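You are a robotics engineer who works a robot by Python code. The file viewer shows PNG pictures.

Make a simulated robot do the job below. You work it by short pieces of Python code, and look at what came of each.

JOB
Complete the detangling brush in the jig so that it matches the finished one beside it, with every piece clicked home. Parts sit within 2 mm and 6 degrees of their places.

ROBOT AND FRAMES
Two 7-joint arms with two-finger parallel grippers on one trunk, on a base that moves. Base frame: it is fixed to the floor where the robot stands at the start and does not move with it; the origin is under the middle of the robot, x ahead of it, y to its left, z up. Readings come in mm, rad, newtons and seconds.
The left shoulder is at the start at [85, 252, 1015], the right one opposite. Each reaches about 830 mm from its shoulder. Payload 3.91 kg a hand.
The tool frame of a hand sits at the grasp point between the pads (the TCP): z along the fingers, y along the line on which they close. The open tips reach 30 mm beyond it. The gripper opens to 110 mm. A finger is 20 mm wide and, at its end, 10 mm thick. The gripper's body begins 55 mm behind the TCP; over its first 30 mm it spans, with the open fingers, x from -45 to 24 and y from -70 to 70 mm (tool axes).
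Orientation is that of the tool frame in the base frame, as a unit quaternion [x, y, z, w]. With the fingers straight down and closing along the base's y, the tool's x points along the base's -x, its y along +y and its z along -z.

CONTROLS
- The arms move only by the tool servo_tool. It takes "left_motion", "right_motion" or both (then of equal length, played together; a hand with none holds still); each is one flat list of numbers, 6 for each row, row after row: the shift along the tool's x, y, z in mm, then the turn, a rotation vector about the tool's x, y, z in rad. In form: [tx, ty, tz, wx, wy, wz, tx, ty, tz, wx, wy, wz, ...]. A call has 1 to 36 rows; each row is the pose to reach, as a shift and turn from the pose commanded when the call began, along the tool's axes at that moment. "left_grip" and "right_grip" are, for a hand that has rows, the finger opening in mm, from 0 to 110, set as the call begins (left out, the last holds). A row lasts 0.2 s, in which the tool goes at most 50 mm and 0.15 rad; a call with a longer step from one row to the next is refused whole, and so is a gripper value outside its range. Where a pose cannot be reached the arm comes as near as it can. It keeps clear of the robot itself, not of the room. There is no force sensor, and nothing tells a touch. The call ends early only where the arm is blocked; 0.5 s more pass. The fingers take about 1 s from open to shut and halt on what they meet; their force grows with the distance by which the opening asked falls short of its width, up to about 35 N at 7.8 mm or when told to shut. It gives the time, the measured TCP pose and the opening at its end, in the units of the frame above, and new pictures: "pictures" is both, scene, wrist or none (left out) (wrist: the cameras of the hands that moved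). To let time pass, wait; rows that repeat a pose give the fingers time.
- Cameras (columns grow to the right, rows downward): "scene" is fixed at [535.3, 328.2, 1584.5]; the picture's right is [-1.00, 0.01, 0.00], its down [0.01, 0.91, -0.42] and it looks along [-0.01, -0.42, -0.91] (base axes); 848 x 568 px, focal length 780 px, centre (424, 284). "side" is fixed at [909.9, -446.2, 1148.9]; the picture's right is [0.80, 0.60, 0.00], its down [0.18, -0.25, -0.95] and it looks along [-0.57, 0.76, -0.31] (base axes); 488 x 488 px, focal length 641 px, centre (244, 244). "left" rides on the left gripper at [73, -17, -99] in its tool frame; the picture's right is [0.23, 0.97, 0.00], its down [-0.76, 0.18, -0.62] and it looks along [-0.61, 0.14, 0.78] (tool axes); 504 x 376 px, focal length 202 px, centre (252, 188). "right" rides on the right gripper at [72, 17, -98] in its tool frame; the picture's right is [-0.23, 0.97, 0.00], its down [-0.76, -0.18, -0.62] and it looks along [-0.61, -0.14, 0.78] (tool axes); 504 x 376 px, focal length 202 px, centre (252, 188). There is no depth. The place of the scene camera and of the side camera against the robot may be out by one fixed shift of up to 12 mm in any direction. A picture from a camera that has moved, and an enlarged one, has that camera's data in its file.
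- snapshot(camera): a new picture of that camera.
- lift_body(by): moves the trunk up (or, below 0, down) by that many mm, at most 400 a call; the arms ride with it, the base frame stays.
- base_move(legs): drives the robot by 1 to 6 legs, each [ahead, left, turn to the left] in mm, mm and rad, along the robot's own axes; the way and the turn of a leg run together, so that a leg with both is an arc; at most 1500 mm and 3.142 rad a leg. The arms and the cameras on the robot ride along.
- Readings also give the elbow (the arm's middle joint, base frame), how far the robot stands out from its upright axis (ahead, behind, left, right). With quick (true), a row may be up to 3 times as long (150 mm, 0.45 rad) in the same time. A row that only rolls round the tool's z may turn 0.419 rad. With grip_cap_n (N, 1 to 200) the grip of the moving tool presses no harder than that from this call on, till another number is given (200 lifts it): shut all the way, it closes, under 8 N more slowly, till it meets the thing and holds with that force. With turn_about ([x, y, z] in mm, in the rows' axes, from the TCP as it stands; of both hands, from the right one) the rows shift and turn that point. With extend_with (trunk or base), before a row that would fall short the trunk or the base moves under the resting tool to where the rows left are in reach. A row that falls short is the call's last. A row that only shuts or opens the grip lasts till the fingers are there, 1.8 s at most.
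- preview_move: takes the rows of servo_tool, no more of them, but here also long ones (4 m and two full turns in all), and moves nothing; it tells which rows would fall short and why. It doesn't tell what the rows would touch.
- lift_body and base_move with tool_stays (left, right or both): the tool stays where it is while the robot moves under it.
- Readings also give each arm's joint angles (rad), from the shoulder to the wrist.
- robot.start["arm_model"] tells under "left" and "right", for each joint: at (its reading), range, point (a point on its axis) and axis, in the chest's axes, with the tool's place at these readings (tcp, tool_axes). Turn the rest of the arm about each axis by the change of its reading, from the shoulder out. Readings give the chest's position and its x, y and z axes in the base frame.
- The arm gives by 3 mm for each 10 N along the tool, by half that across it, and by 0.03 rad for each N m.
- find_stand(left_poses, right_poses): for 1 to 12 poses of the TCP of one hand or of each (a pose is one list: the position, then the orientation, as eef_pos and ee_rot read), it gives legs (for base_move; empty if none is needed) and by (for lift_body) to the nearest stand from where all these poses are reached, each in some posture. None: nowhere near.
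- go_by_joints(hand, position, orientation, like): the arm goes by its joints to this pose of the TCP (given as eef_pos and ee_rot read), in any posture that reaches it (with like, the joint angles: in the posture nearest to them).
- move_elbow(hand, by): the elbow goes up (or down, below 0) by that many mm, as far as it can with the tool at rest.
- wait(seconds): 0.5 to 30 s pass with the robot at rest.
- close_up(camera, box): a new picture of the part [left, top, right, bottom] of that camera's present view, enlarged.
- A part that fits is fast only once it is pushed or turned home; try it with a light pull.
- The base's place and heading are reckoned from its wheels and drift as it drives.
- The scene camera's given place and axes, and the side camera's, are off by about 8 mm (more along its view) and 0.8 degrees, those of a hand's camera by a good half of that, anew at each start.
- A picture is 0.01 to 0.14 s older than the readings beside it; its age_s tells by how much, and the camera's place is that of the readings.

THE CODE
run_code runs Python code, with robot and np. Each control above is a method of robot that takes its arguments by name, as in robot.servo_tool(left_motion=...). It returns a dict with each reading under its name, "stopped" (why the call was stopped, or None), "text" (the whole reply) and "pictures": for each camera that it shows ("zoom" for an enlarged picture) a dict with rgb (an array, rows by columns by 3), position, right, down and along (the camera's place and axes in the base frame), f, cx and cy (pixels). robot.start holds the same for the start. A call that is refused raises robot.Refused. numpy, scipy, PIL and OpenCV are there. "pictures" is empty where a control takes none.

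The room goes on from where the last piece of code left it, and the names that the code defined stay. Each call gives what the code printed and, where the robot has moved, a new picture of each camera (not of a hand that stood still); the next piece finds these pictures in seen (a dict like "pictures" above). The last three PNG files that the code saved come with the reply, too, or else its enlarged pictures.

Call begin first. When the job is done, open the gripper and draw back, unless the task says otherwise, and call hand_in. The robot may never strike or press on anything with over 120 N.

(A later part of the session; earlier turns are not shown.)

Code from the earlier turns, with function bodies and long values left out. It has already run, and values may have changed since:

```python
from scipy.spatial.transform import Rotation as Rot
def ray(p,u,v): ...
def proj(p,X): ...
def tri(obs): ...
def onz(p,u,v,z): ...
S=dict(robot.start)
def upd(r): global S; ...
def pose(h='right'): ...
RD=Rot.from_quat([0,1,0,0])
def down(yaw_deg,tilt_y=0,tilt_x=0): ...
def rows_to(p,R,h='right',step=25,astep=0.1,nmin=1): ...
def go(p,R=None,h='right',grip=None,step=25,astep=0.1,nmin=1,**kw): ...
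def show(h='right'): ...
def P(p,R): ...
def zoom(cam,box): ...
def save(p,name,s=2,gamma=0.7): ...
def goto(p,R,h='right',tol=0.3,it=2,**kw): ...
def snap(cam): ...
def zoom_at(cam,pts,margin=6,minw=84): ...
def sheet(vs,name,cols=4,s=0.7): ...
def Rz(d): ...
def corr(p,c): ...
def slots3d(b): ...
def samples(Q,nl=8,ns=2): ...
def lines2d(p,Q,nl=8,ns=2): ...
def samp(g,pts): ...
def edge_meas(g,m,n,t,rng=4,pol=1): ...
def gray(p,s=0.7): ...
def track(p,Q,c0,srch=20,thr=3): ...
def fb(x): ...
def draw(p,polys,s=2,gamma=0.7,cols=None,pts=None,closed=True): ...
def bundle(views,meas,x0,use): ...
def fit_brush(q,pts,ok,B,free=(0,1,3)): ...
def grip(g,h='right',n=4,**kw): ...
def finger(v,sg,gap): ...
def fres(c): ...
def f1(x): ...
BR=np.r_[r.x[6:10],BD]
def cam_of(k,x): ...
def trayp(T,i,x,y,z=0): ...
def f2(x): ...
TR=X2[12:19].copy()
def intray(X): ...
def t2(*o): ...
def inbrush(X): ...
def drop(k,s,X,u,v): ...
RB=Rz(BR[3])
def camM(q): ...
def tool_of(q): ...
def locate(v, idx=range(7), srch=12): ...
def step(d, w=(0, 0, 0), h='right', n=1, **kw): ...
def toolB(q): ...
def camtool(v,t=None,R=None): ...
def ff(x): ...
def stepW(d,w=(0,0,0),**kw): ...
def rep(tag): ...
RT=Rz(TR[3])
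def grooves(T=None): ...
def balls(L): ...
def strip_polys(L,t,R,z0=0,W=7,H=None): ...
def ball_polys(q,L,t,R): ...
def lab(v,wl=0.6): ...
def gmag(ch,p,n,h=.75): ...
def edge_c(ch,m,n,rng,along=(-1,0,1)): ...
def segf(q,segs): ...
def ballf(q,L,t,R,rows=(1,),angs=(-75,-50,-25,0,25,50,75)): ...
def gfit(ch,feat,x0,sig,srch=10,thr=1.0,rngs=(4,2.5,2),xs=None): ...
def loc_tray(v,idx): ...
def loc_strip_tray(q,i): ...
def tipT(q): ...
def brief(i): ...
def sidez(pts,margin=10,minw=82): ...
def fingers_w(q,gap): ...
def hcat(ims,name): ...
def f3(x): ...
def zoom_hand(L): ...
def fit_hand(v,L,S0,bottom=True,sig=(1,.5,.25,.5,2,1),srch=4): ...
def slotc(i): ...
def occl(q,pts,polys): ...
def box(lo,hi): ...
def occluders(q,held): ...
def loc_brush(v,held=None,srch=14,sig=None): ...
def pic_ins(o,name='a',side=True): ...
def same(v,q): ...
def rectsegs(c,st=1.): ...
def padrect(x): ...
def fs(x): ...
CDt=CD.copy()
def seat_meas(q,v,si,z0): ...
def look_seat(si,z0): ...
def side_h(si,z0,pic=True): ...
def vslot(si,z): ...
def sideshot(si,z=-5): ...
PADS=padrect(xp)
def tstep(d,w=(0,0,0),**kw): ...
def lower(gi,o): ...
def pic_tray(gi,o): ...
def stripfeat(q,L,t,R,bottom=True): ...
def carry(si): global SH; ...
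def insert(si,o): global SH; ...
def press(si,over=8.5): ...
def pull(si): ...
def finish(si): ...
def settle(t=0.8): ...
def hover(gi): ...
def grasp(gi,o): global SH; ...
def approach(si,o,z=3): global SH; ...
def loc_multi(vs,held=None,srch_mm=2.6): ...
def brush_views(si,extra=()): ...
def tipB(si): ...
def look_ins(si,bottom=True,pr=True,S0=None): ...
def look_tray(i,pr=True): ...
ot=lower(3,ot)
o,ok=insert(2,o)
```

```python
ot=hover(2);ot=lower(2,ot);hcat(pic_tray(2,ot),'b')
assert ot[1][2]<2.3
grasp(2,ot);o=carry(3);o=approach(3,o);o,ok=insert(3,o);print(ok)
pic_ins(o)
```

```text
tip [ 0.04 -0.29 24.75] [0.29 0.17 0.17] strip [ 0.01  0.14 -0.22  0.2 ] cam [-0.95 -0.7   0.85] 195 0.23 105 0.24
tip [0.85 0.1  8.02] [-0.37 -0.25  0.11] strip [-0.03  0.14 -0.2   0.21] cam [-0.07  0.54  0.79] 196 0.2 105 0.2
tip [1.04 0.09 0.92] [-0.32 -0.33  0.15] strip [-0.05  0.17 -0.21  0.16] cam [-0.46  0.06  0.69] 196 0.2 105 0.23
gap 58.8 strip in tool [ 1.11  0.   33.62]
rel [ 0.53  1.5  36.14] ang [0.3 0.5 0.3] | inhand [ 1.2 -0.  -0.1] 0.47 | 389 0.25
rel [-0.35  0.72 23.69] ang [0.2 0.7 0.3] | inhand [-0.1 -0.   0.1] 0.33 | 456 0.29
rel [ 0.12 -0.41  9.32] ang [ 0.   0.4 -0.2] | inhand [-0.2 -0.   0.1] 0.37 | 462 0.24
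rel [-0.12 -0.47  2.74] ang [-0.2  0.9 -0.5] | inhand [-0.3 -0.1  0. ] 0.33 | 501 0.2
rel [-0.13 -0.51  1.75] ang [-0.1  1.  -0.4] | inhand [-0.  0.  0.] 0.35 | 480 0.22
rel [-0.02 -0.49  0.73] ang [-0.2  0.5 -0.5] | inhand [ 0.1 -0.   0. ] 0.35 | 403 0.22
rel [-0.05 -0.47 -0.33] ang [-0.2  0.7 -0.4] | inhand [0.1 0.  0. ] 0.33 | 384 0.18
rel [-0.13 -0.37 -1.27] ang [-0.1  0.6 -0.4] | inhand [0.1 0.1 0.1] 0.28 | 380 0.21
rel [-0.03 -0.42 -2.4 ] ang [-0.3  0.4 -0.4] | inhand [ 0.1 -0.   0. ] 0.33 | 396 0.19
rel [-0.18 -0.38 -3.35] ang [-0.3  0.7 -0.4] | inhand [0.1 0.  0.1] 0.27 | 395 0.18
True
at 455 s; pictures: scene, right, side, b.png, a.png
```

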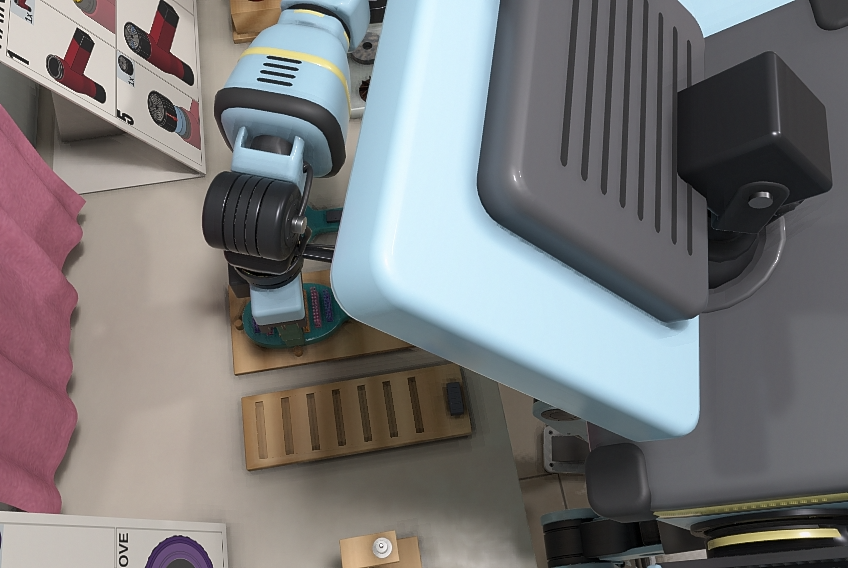

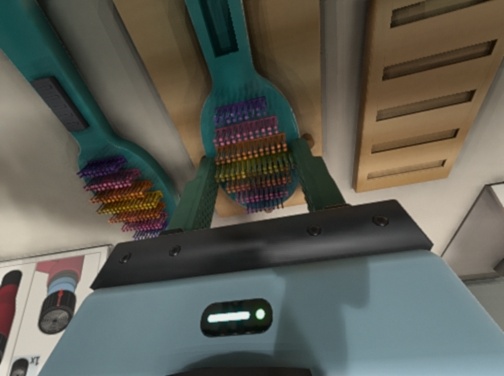

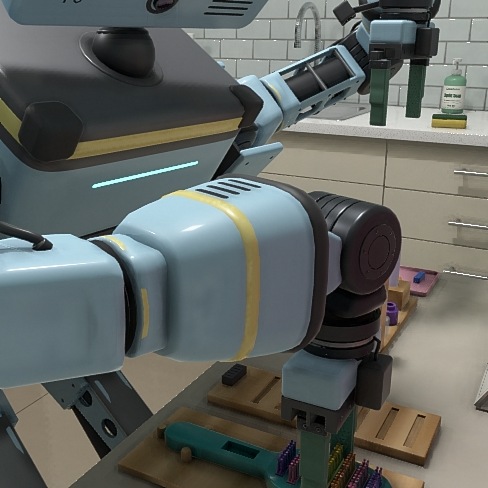

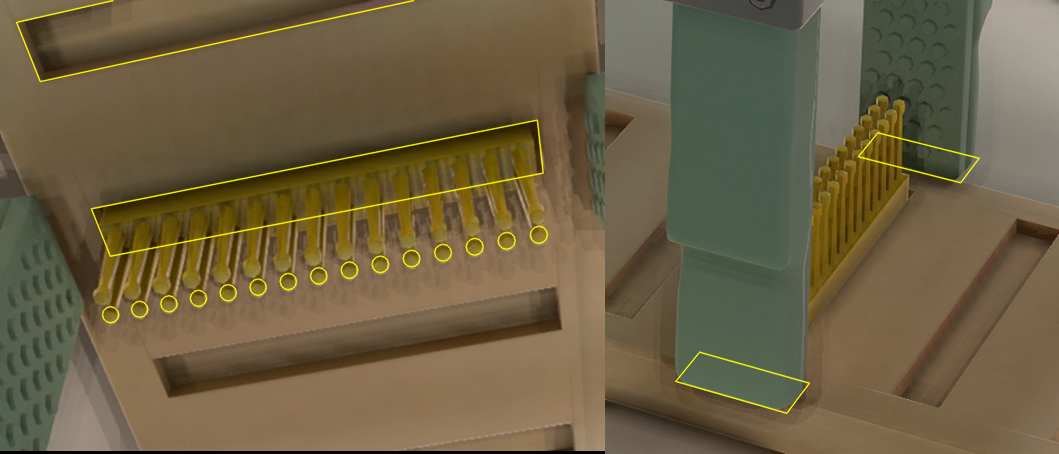

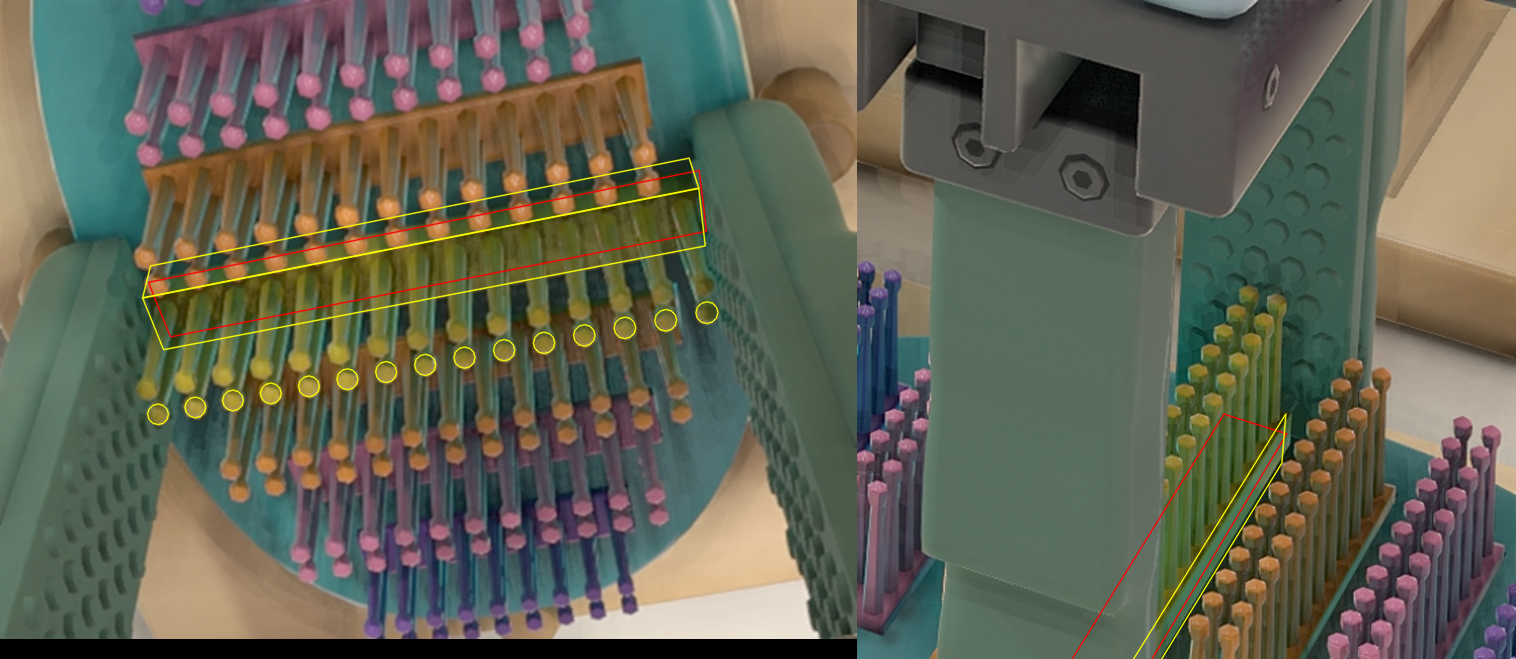

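```python
hcat(finish(3),'a')
```

```text
before press [ 0.28 -0.33 20.97] [ 0.14 -0.03  0.23] 383 0.22
pressed [ 0.71  0.95 17.02] [ 0.17 -0.21  0.2 ] 0.19
gap 57.6 [0.78 0.05 6.73] 0.22
pulled: tip over brush [0.89 0.03 6.67] 0.26
at 479 s; pictures: scene, right, side, a.png
```

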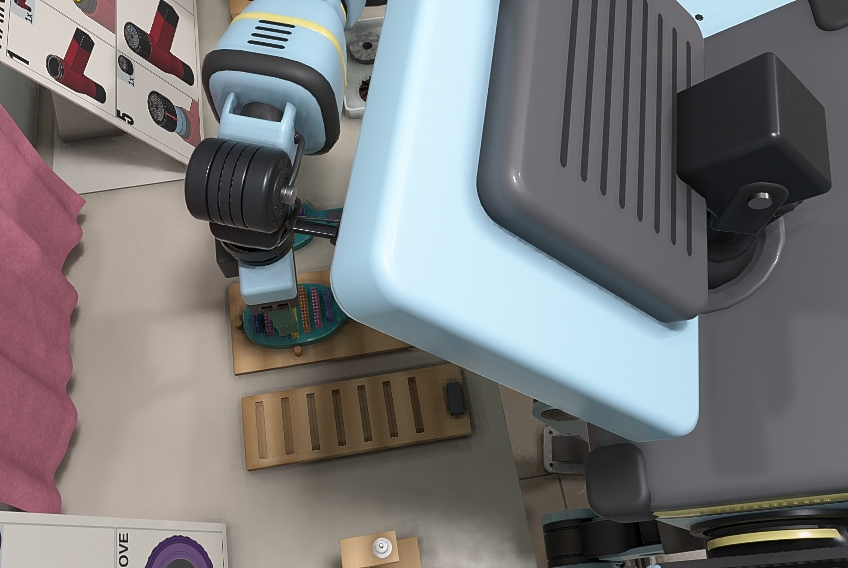

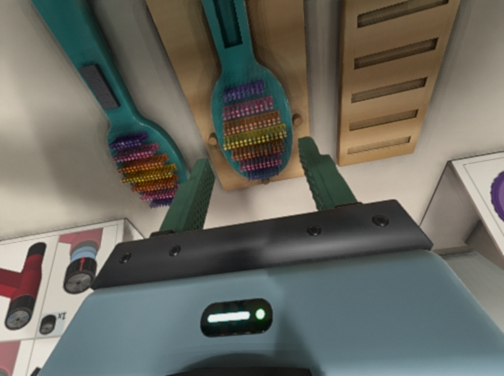

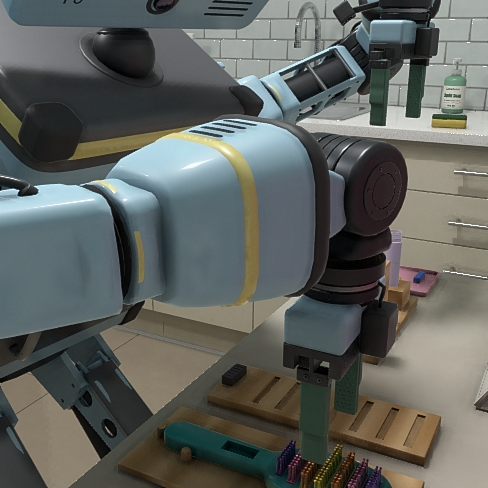

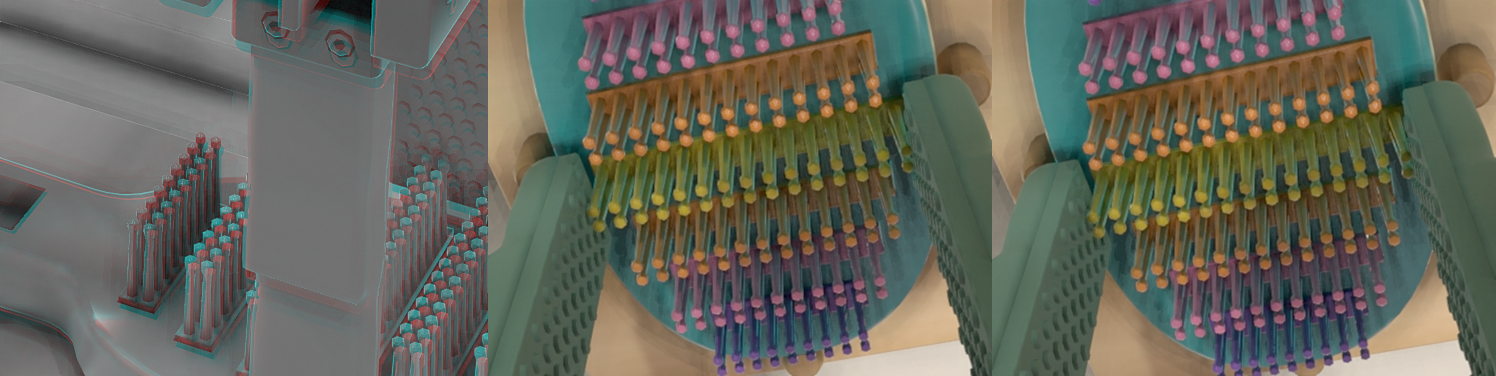

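```python
PC=TR[:3]+RT@[-126.6,1.5,0]
print(robot.preview_move(right_motion=rows_to(PC+[0,0,80],down(7),step=50))['text'])
go(PC+[0,0,30+55],down(7),grip=60);go(PC+[0,0,30+25],down(7));settle()
v=zoom_at('right',grooves()[0:3],margin=4);q,x,i1=loc_tray(v,[0,1,2]);print(x,brief(i1),tipT(q))
vp=zoom_at('right',box([-8,-18,0],[8,18,11])@RT.T+PC,margin=8);qp=same(vp,q)
def padpolys(t,R,H=11,z0=0): return strip_polys(34,t,R,z0,W=14,H=H)
sp=corr(zoom_at('side',[PC+[0,0,5]],margin=0,minw=70),CDt)
Rp=Rz(TR[3]-2.3)
hcat([draw(qp,padpolys(PC,Rp),s=1.6),draw(sp,padpolys(PC,Rp),s=1.23)],'a')
```

```text
every row is in reach
[-0.36 -0.44  1.13] {'n': 243, 'of': 276, 'med': 0.17} (array([-126.24,    1.58,   24.26]), array([-0.1 ,  0.16, -1.6 ]))
at 483 s; pictures: scene, right, side, a.png
```

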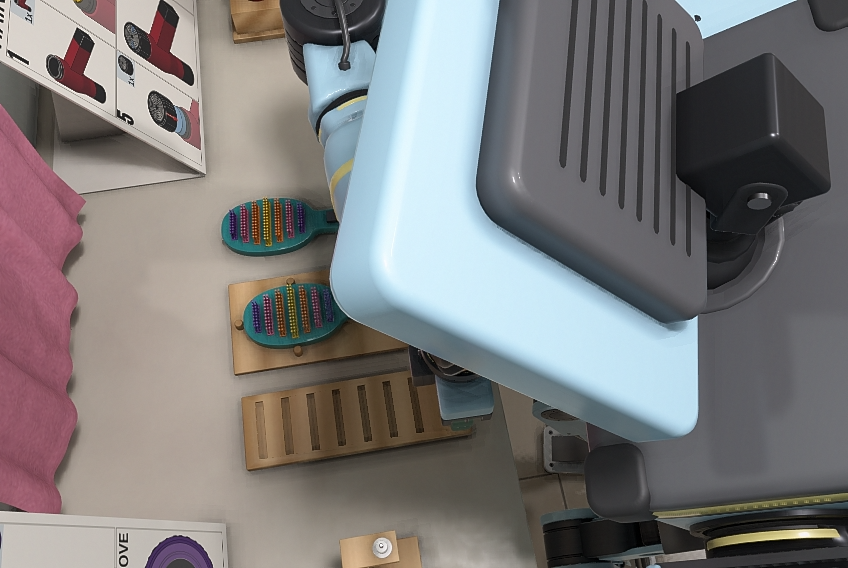

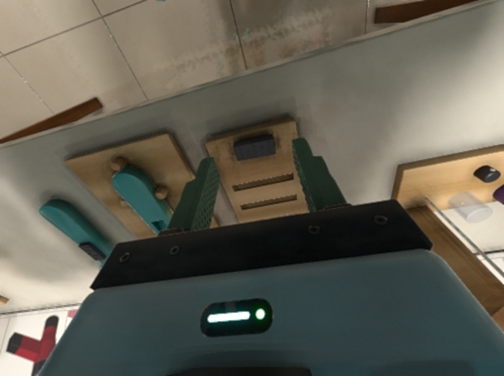

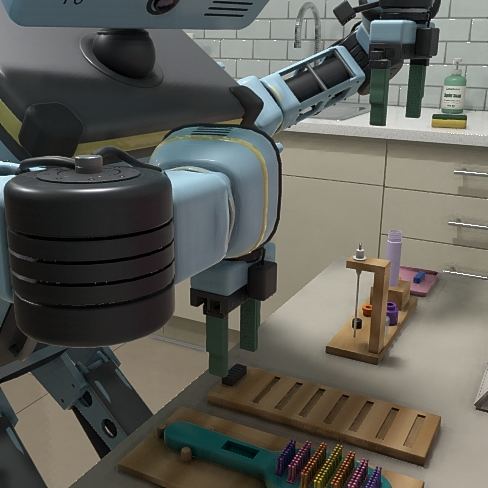

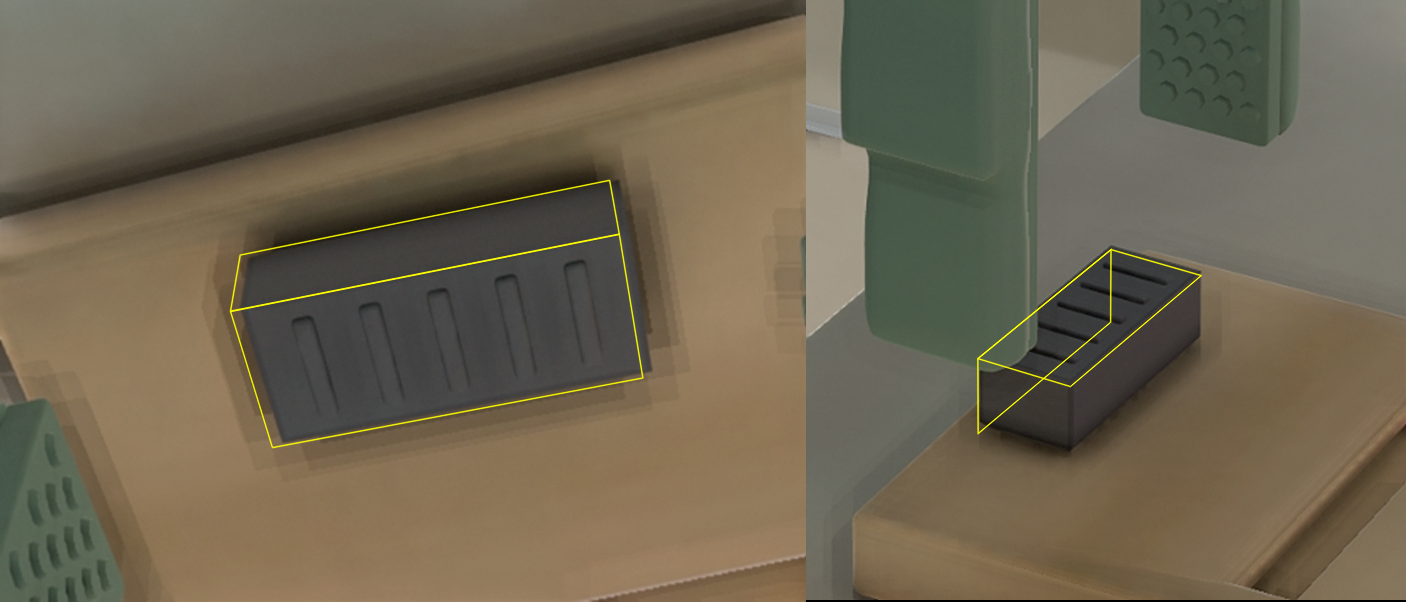

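```python
PH=11.;PZB=1.3;PW=14.;PL=34.
def padfeat(q,t,R,H=None,zb=None,bottom=True,ends=True,W=None,L=None):
    H=PH if H is None else H;zb=PZB if zb is None else zb;w=(PW if W is None else W)/2;l=(PL if L is None else L)/2;P_=lambda x,y,z:t+R@[x,y,z]
    segs=[(P_(w,-l+2,H),P_(w,l-2,H),24),(P_(-w,-l+2,H),P_(-w,l-2,H),16)]
    if bottom: segs.append((P_(-w,-l+2,zb),P_(-w,l-2,zb),24))
    if ends: segs+=[(P_(-w+1,-l,H),P_(w-1,-l,H),10),(P_(-w+1,l,H),P_(w-1,l,H),10)]
    return segf(q,segs)
def padps(x): return PC+RT@[x[0],x[1],0],Rz(TR[3]+x[2])
x,i=gfit(lab(vp,1),lambda x:padfeat(qp,*padps(x),H=x[3],zb=x[4],W=x[5],L=x[6]),[0,0,-2.3,11,1.3,14,34],[1,1,2,.2,1,.3,.3],srch=8,thr=.5)
print(x,brief(i));PT,PR_=padps(x);PH,PZB=x[3],x[4]
def look_pad():
    v=zoom_at('right',grooves()[0:3],margin=4);q,x,i1=loc_tray(v,[0,1,2])
    vp=zoom_at('right',box([-8,-18,0],[8,18,11])@RT.T+PC,margin=8);qp=same(vp,q)
    def ps(x): return PT+PR_@x[:3],PR_@Rz(x[3])
    x,i=gfit(lab(vp,1),lambda x:padfeat(qp,*ps(x)),[0,0,0,0],[1,1,.3,1],srch=8,thr=.5)
    t,R=ps(x);pt,Rt=tool_of(q);tp=R.T@(pt+Rt@[0,0,30]-t);e=np.degrees(Rot.from_matrix(R.T@Rt@RD.as_matrix().T).as_rotvec())
    print('tip rel pad',tp,e,'padfit',x,i['med'],'tray',i1['n'],i1['med']);return qp,tp,e,t,R
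qp,tp,e,t,R=look_pad()
step(RB.T@R@[-tp[0],-tp[1],14-tp[2]],-e,n=2);settle(.6);qp,tp,e,t,R=look_pad()
step(RB.T@R@[-tp[0],-tp[1],5.5-tp[2]],n=2);settle(.6);qp,tp,e,t,R=look_pad()
sp=corr(zoom_at('side',[PC+[0,0,5]],margin=0,minw=70),CDt)
hcat([draw(qp,padpolys(t,R,PH,PZB),s=1.3),draw(sp,padpolys(t,R,PH,PZB)[1:]+fingers_w(qp,S['right_finger_gap']),s=1.)],'a')
```

```text
[-0.02  0.95 -1.89 11.03 -0.06 13.4  33.98] {'n': 84, 'of': 84, 'med': 0.07}
tip rel pad [ 0.2  -0.88 23.99] [-0.1   0.16  0.29] padfit [0.17 0.03 0.3  0.  ] 0.21 tray 239 0.17
tip rel pad [ 0.53 -0.08 13.99] [-0.09  0.05 -0.14] padfit [ 0.3   0.13  0.1  -0.18] 0.24 tray 228 0.08
tip rel pad [-0.08 -0.87  6.95] [-0.08  0.13 -0.17] padfit [-0.26 -0.01 -0.06 -0.05] 0.14 tray 229 0.15
at 486 s; pictures: scene, right, side, a.png
```

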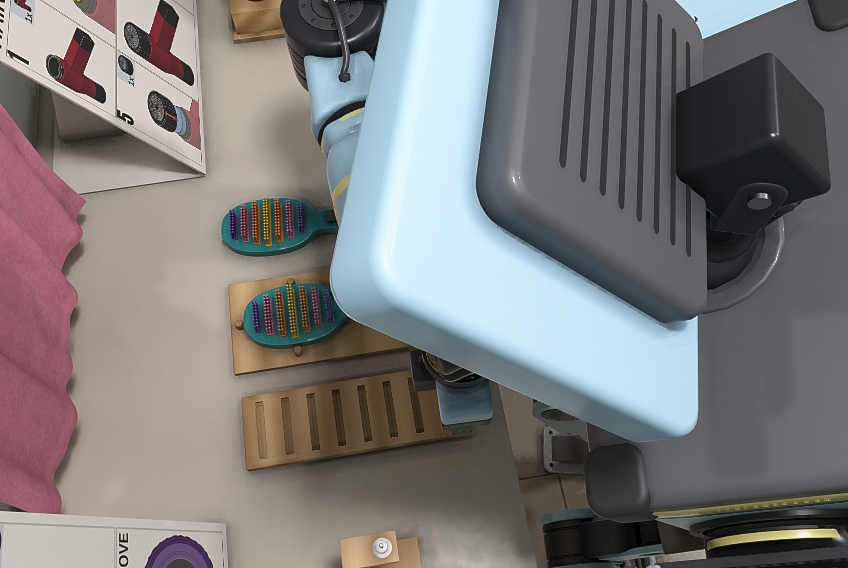

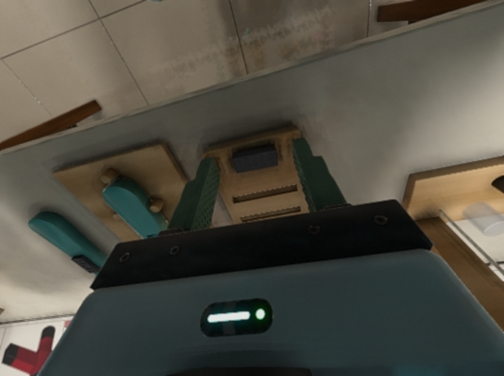

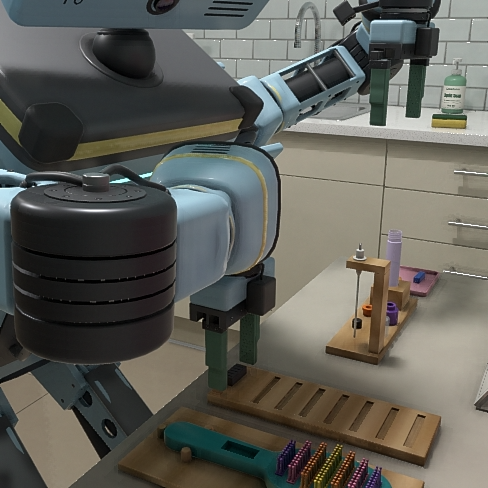

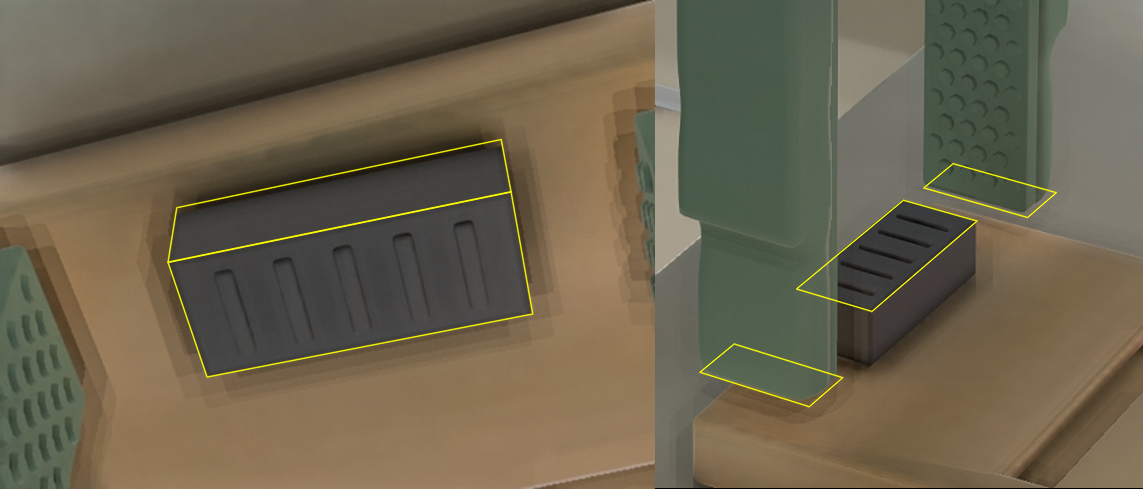

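```python
PH=10.9;PZB=1.2
def padfeat(q,t,R,bottom=True,ends=True):
    H=PH;w=7;l=17;P_=lambda x,y,z:t+R@[x,y,z]
    segs=[(P_(w,-l+3,H),P_(w,l-3,H),24)]
    if bottom: segs.append((P_(-w,-l+3,PZB),P_(-w,l-3,PZB),24))
    if ends: segs+=[(P_(-w+1,-l,H),P_(w-1,-l,H),10),(P_(-w+1,l,H),P_(w-1,l,H),10)]
    return segf(q,segs)
step(RB.T@R@[0,.8,-1.5]);settle(.6);qp,tp,e,t,R=look_pad()
pt,Rt=tool_of(qp);SP=(Rt.T@(t-pt)*[1,0,1],Rt.T@R)
grip(40,n=4);grip(0,n=6,grip_cap_n=20);settle();print('gap',S['right_finger_gap'],SP[0])
assert 31<S['right_finger_gap']<34.5
step([0,0,6],n=3);step([0,0,50],n=4)
PKC=BR[:3]+RB@[-88.05,0,0]
pv=robot.preview_move(right_motion=rows_to(PKC+[0,0,36+35],down(-81),step=15))['text'];print(pv);assert 'every row' in pv
go(PKC+[0,0,36+35],down(-81),step=15);settle();show()
v=zoom_hand(34);qt=camtool(v)
def fit_padhand(v,S0,bottom=True):
    qt=camtool(v)
    def ps(x): return S0[0]+S0[1]@x[:3],S0[1]@Rot.from_rotvec(np.radians(x[3:6])).as_matrix()
    x,info=gfit(lab(v,1),lambda x:padfeat(qt,*ps(x),bottom,False),np.zeros(6),[1,.01,.15,.1,.3,1],srch=4,rngs=(3,2,2),thr=.5)
    return ps(x),x,info
Sn,xh,ih=fit_padhand(v,SP);print(xh,brief(ih))
vs=[zoom_at('right',PADS@RB.T+BR[:3],margin=8),zoom_at('right',slots3d(BR)[:4],margin=6)]
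q,xb,ib=loc_multi(vs,None);print(xb,ib['n'],ib['med'])
hcat([draw(qt,padpolys(*Sn,PH,PZB),s=1)]+[draw(same(v,q),[PADS@RB.T+BR[:3]],s=1,pts=p[ok]) for v,(p,ok) in zip(vs,ib['ob'])],'a')
```

```text
tip rel pad [0.07 0.15 4.77] [-0.12  0.11 -0.17] padfit [-0.38  0.03  0.2  -0.03] 0.08 tray 214 0.23
gap 32.9 [ 0.06 -0.   34.77]
every row is in reach
right [598.5 -29.2 851.1] yaw,ry,rx [-80.67   0.25   0.06] gap 32.9 t 497.7
[-0.67  0.    0.03 -0.01  0.03 -0.01] {'n': 48, 'of': 48, 'med': 0.07}
[ 1.72  0.6  -0.27 -0.   -0.   -0.  ] 413 0.35
at 498 s; pictures: scene, right, side, a.png
```

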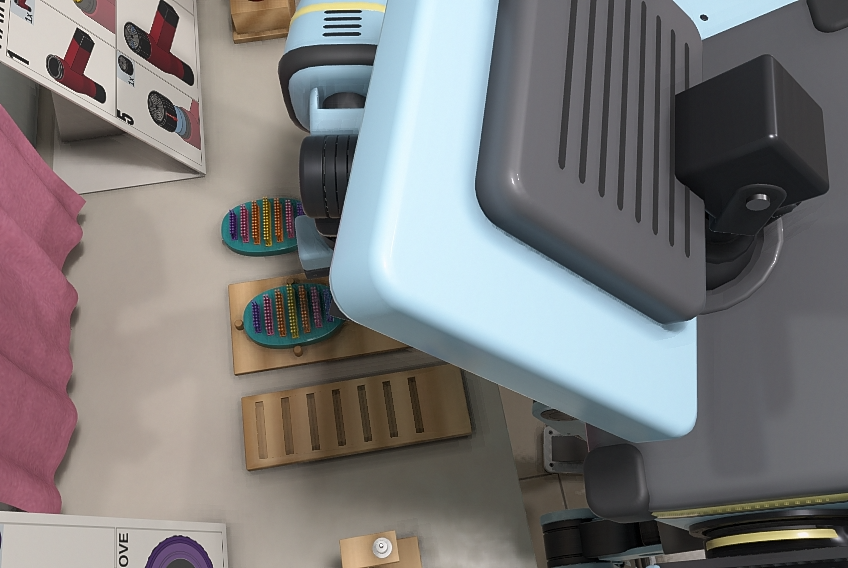

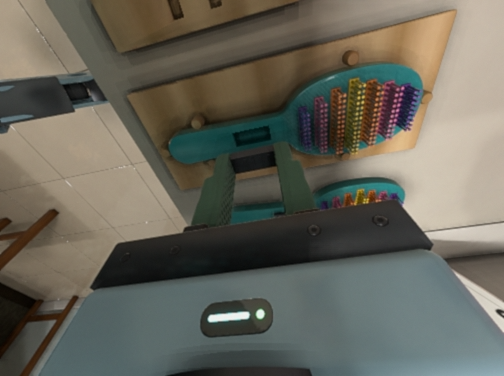

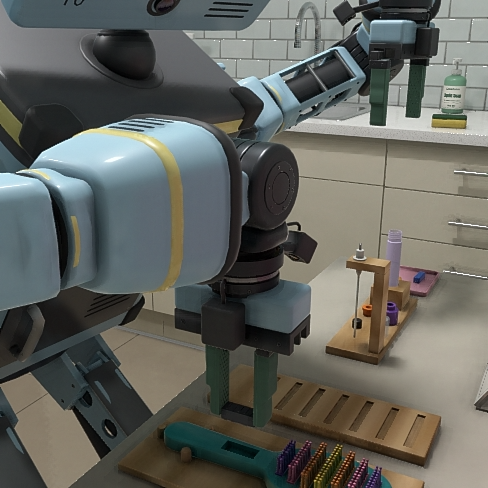

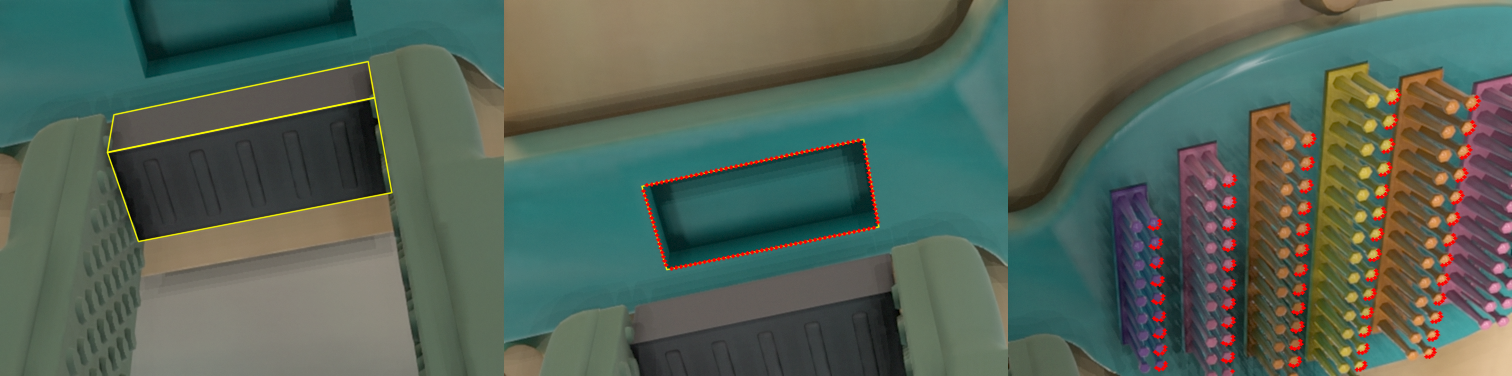

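```python
_occ=occluders
def occluders(q,held):
    if held is not None and held[0]=='pad':
        O=_occ(q,None);p,R=tool_of(q);t,Rs=held[1]
        return O[:4]+[(box([-7,-17,0],[7,17,11])@Rs.T+t)@R.T+p]+O[4:]
    return _occ(q,held)
SP=Sn;RP0=RB@Rz(-90)
def look_padins(bottom=True):
    v=zoom_hand(34);Sn,xh,ih=fit_padhand(v,SP,bottom)
    vs=[zoom_at('right',PADS@RB.T+BR[:3],margin=8),zoom_at('right',slots3d(BR)[:4],margin=6)]
    q,xb,ib=loc_multi(vs,('pad',Sn),srch_mm=3.2)
    pt,Rt=tool_of(q);t=pt+Rt@Sn[0];Rs=Rt@Sn[1]
    rel=RB.T@(t-PKC);ang=np.degrees(RB.T@Rot.from_matrix(Rs@RP0.T).as_rotvec())
    print('rel',rel,'ang',ang.round(1),'| inhand',xh[:3].round(1),ih['med'],'| cam',xb[:3],ib['n'],ib['med'])
    return dict(rel=rel,ang=ang,q=q,qz=same(v,q),t=t,R=Rs,Sn=Sn)
def pic_pad(o):
    s=sidez([PKC+[0,0,3]],margin=0,minw=70);t,R=o['t'],o['R']
    far=np.array([[7,-17,PZB],[7,17,PZB],[7,17,PH],[7,-17,PH]])@R.T+t
    hcat([draw(o['qz'],[PADS@RB.T+BR[:3]]+padpolys(t,R,PH,PZB),s=1.5,cols=[(255,0,0)]+[(255,255,0)]*2),draw(s,[PADS@RB.T+BR[:3],far],s=1.5,cols=[(255,0,0),(255,255,0)])],'a')
o=look_padins()
step([-o['rel'][0],-o['rel'][1],12-o['rel'][2]],-o['ang'],n=3);settle(.6);o=look_padins()
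step([-o['rel'][0]*.8,-o['rel'][1]*.8,2.5-o['rel'][2]],n=3);settle(.6);o=look_padins()
pic_pad(o)
```

```text
rel [ 1.32 -1.35 33.55] ang [-0.2  0.1  0.6] | inhand [-0.  0.  0.] 0.06 | cam [ 1.72  0.59 -0.26] 413 0.35
rel [-0.15  2.15 10.72] ang [ 0.3  0.  -0.3] | inhand [-0.1 -0.   0.2] 0.1 | cam [ 0.38 -0.25 -1.31] 332 0.33
rel [ 0.32 -0.65  2.96] ang [ 0.3 -0.  -0.3] | inhand [-0.2 -0.   0.2] 0.12 | cam [ 0.39 -0.94 -0.83] 322 0.35
at 501 s; pictures: scene, right, side, a.png
```

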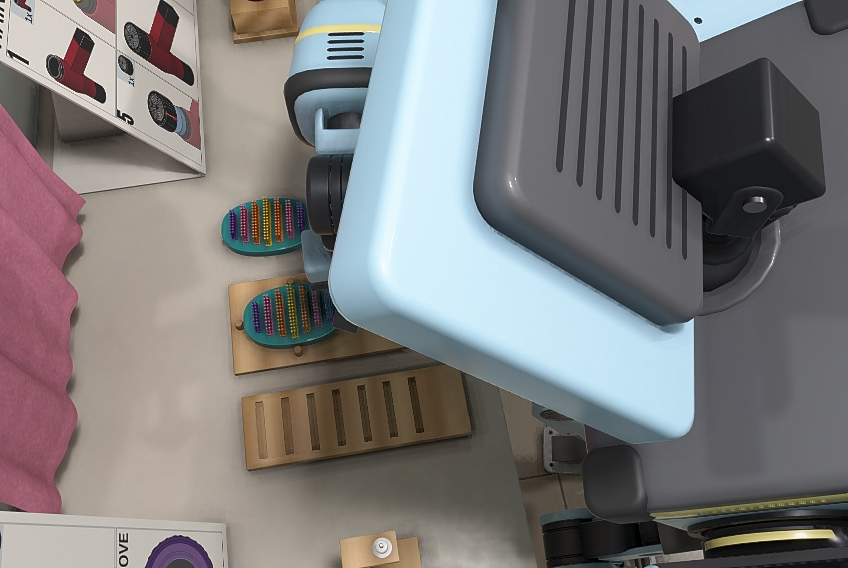

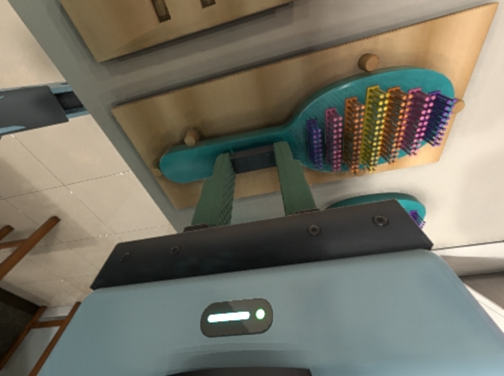

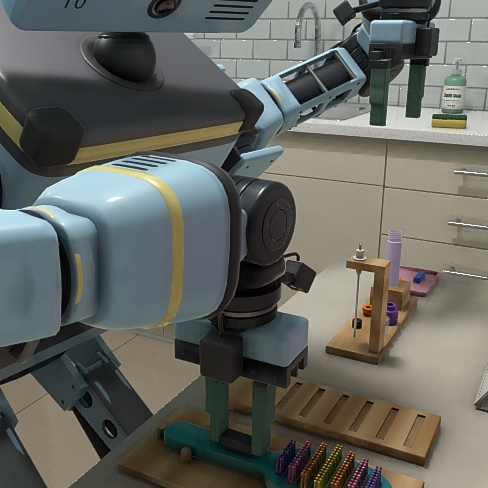

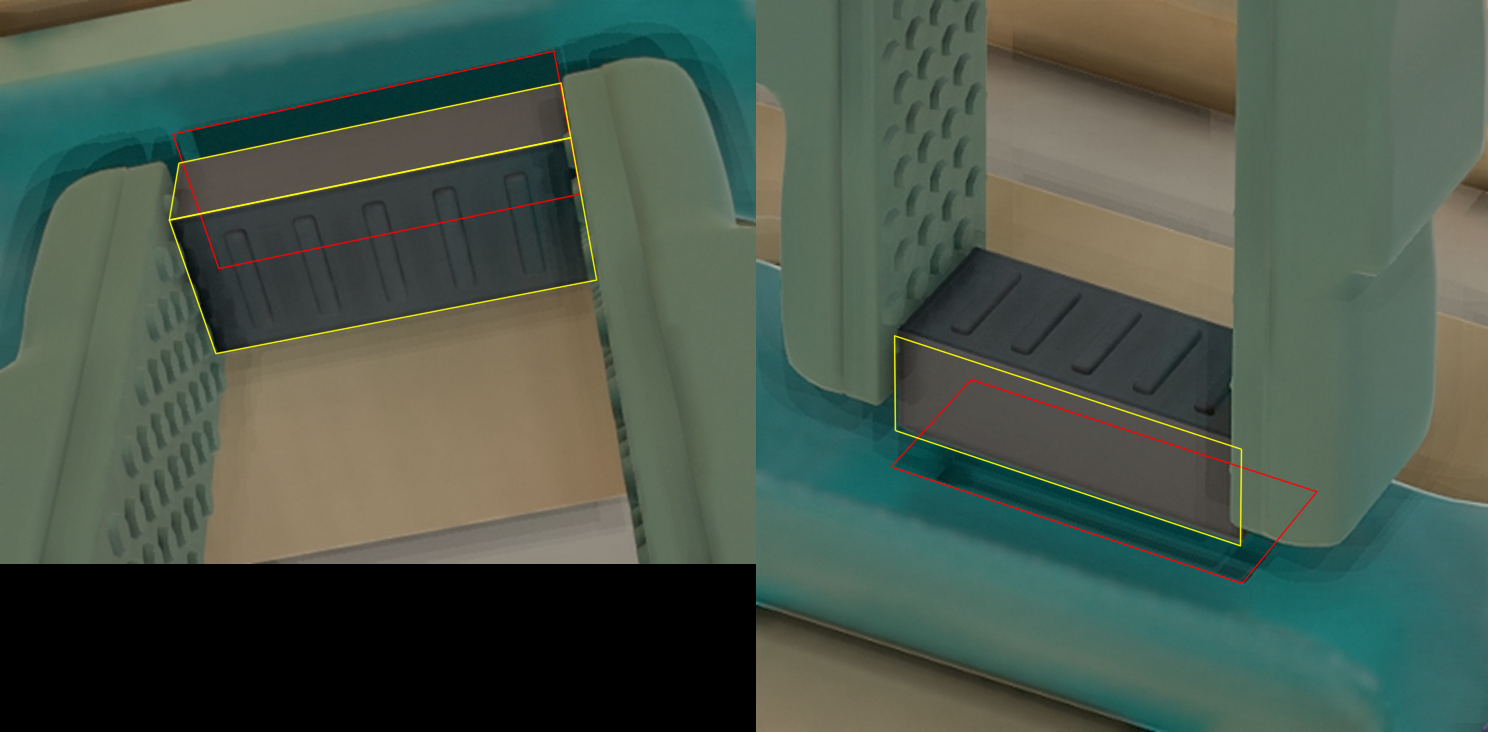

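```python
SP=o['Sn'];prot=SP[0][2]-30
for k in range(3):
    if np.abs(o['rel'][:2]).max()<0.55: break
    step([-o['rel'][0]*.7,-o['rel'][1]*.7,0]);settle(.6);o=look_padins()
zc=o['rel'][2]
for k in range(10):
    if o['rel'][2]<-(prot-1.3): print('in');break
    if zc<o['rel'][2]-2.2: print('held up');break
    c=-o['rel'][:2]*np.where(np.abs(o['rel'][:2])>.55,.7,.25) if o['rel'][2]>-1 else np.zeros(2)
    step([c[0],c[1],-1]);zc-=1;settle(.5);o=look_padins(bottom=o['rel'][2]>1)
pic_pad(o)
```

```text
rel [ 0.34 -0.48  3.15] ang [ 0.4 -0.  -0.3] | inhand [-0.1 -0.   0.1] 0.06 | cam [ 0.37 -0.83 -0.76] 324 0.37
rel [-0.64  1.06  2.41] ang [ 0.5  0.1 -0.4] | inhand [-0.1 -0.   0.1] 0.05 | cam [ 0.97 -0.58 -0.51] 279 0.36
rel [-0.74 -0.39  1.15] ang [ 0.5  0.  -0.3] | inhand [-0.1 -0.   0.1] 0.05 | cam [ 0.48  0.22 -1.04] 319 0.4
rel [ 3.56 -0.5  -1.19] ang [ 0.4 -0.1 -0.4] | inhand [ 0.1 -0.  -0.1] 0.04 | cam [ 3.48  0.26 -1.55] 275 0.33
rel [ 3.58 -0.5  -1.14] ang [ 0.5 -0.1 -0.4] | inhand [0. 0. 0.] 0.03 | cam [ 3.51  0.22 -1.56] 277 0.31
rel [ 0.29 -0.14 -1.89] ang [ 0.5 -0.  -0.5] | inhand [ 0. -0.  0.] 0.05 | cam [ 2.06  0.14 -0.41] 279 0.34
rel [ 0.26 -0.06 -2.86] ang [ 0.5  0.  -0.3] | inhand [0. 0. 0.] 0.12 | cam [ 1.18  0.71 -0.57] 276 0.37
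rel [ 0.27 -1.12 -3.93] ang [ 0.5 -0.   1.8] | inhand [1. 0. 0.] 0.04 | cam [ 0.84 -0.46  0.12] 277 0.38
in
at 508 s; pictures: scene, right, side, a.png
```

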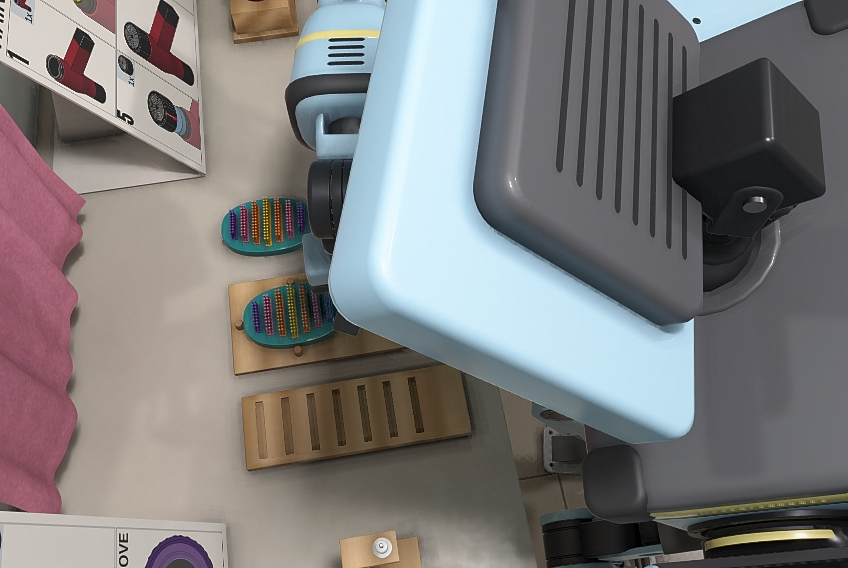

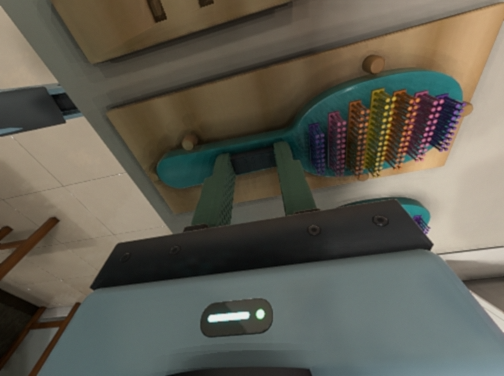

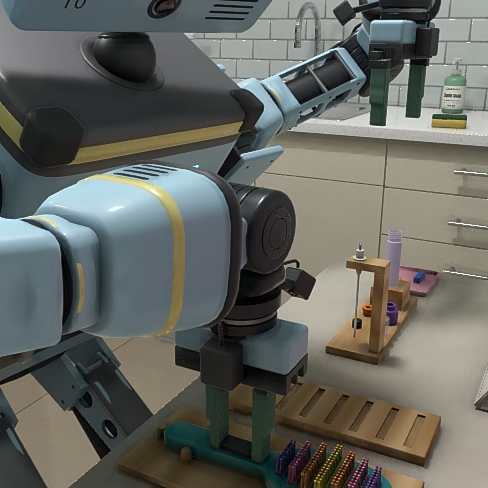

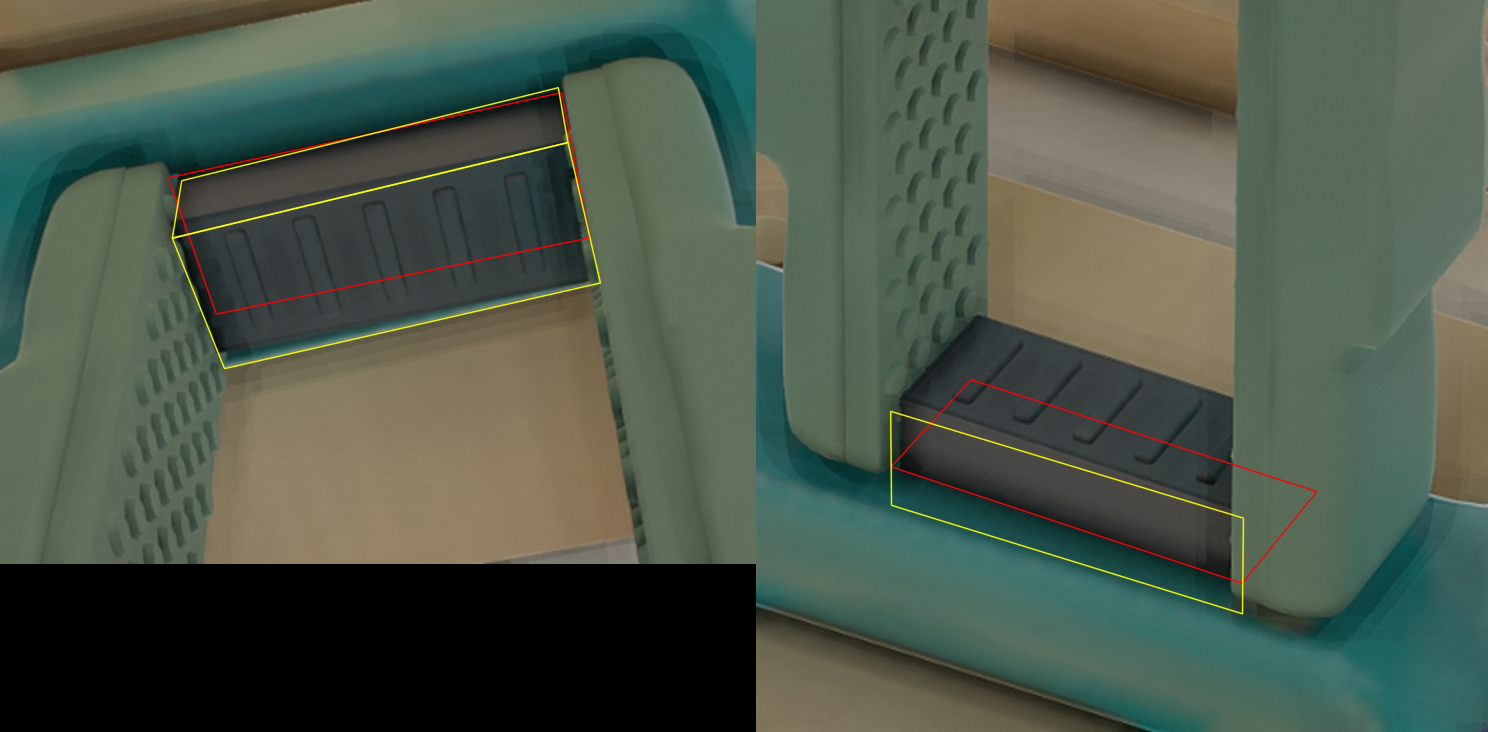

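```python
def tipP():
    vs=[zoom_at('right',slots3d(BR)[:4],margin=6),zoom_at('right',slots3d(BR)[3:],margin=6)]
    q,xb,ib=loc_multi(vs,None,srch_mm=2.4);t,e=toolB(q);t=t-[-88.05,0,0];print('tip',t,'cam',xb[:3],ib['n'],ib['med'],'read',inbrush(pose()[0]-[0,0,30])-[-88.05,0,0]);return t
box_=[205,410,275,480]
grip(44,n=4);padfilled=True;step([0,0,13],n=3);settle(.6);b0=zoom('side',box_)
grip(0,n=6,grip_cap_n=30);settle(.5);t=tipP();assert 11<t[2]<17 and np.abs(t[:2]).max()<4.5
step([0,0,-(t[2]-5.7+8.5)],n=10);settle(.7);tipP();b1=zoom('side',box_)
step([0,0,8.5+8],n=4);grip(44,n=5,grip_cap_n=20);settle(.5);t=tipP();b2=zoom('side',box_)
hcat([draw(b,[],s=1) for b in(b0,b1,b2)],'a')
```

```text
Traceback (most recent call last):
  File "code55", line 7, in <module>
    grip(0,n=6,grip_cap_n=30);settle(.5);t=tipP();assert 11<t[2]<17 and np.abs(t[:2]).max()<4.5
                                           ~~~~^^
  File "code55", line 4, in tipP
    q,xb,ib=loc_multi(vs,None,srch_mm=2.4);t,e=toolB(q);t=t-[-88.05,0,0];print('tip',t,'cam',xb[:3],ib['n'],ib['med'],'read',inbrush(pose()[0]-[0,0,30])-[-88.05,0,0]);return t
            ~~~~~~~~~^^^^^^^^^^^^^^^^^^^^^
  File "code43", line 18, in loc_multi
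    q=same(v,q0);m,n=segf(q,segs);vis=occl(q,m,O);m,n=feat0(q);vis=np.r_[vis,occl(q,m[len(vis):],O[:nO])]
                     ~~~~^^^^^^^^
  File "code22", line 24, in segf
    return np.vstack(M),np.vstack(N)
           ~~~~~~~~~^^^
ValueError: need at least one array to concatenate
at 514 s; pictures: scene, right, side, 1764_zoom.png, 1768_zoom.png, 1770_zoom.png
```

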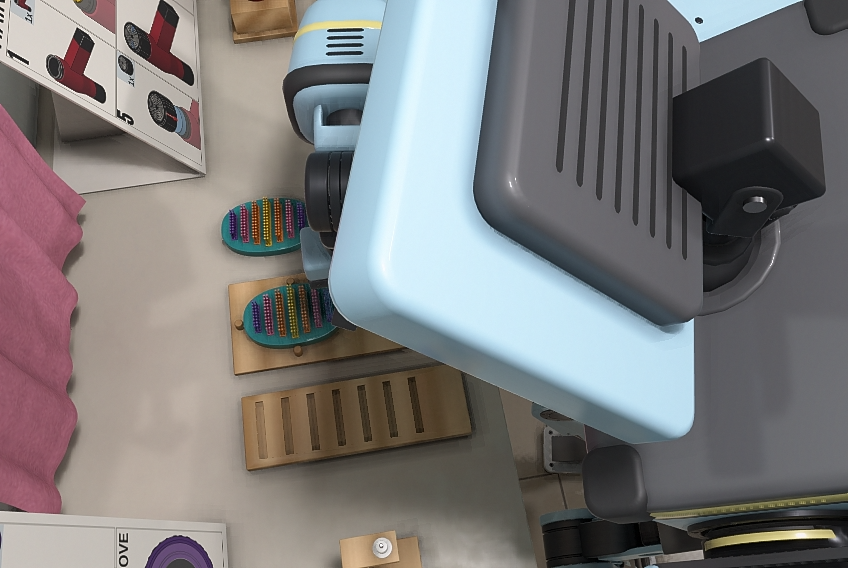

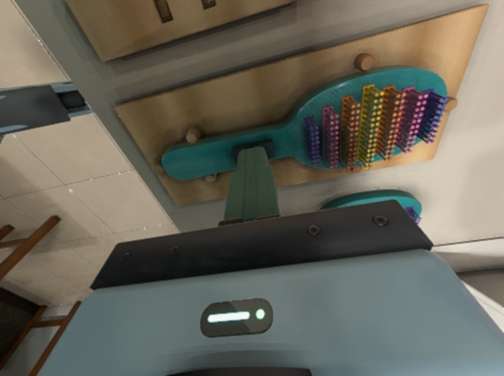

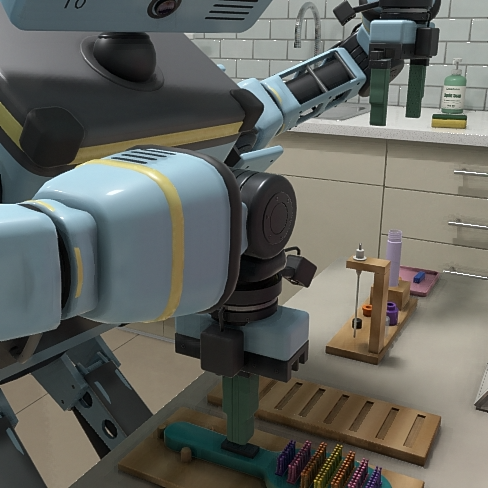

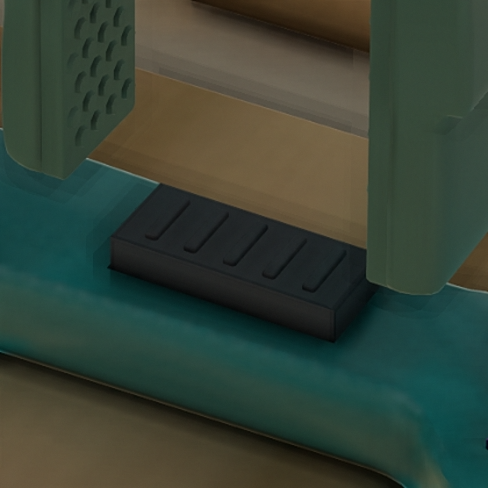

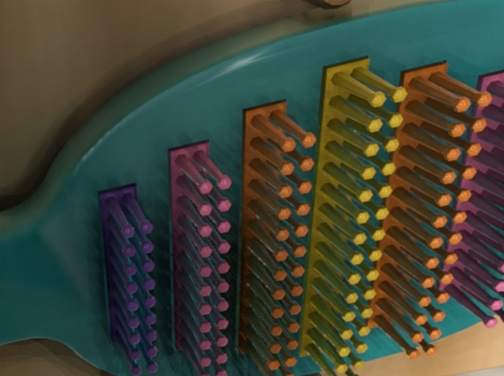

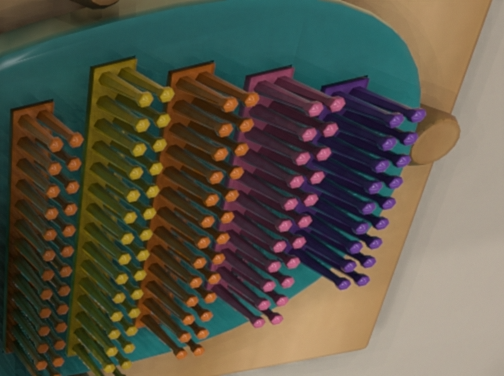

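```python
def rd(): return inbrush(pose()[0]-[0,0,30])-[-88.05,0,0]
print(rd());assert 11<rd()[2]<17
step([0,0,-16.5],n=10);settle(.7);print('pressed',rd());b1=zoom('side',box_)
step([0,0,16.5],n=4);grip(44,n=5,grip_cap_n=20);settle(.5);print(rd());b2=zoom('side',box_)
step([0,0,-12],n=4);settle(.5);print(rd());b3=zoom('side',box_)
hcat([draw(b,[],s=.8,gamma=.6) for b in(b0,b1,b2,b3)],'a')
```

```text
[ 0.91 -1.08 15.6 ]
pressed [ 0.12 -0.35  6.7 ]
[ 0.42 -1.01 15.9 ]
[0.08 0.67 2.7 ]
at 522 s; pictures: scene, right, side, a.png
```

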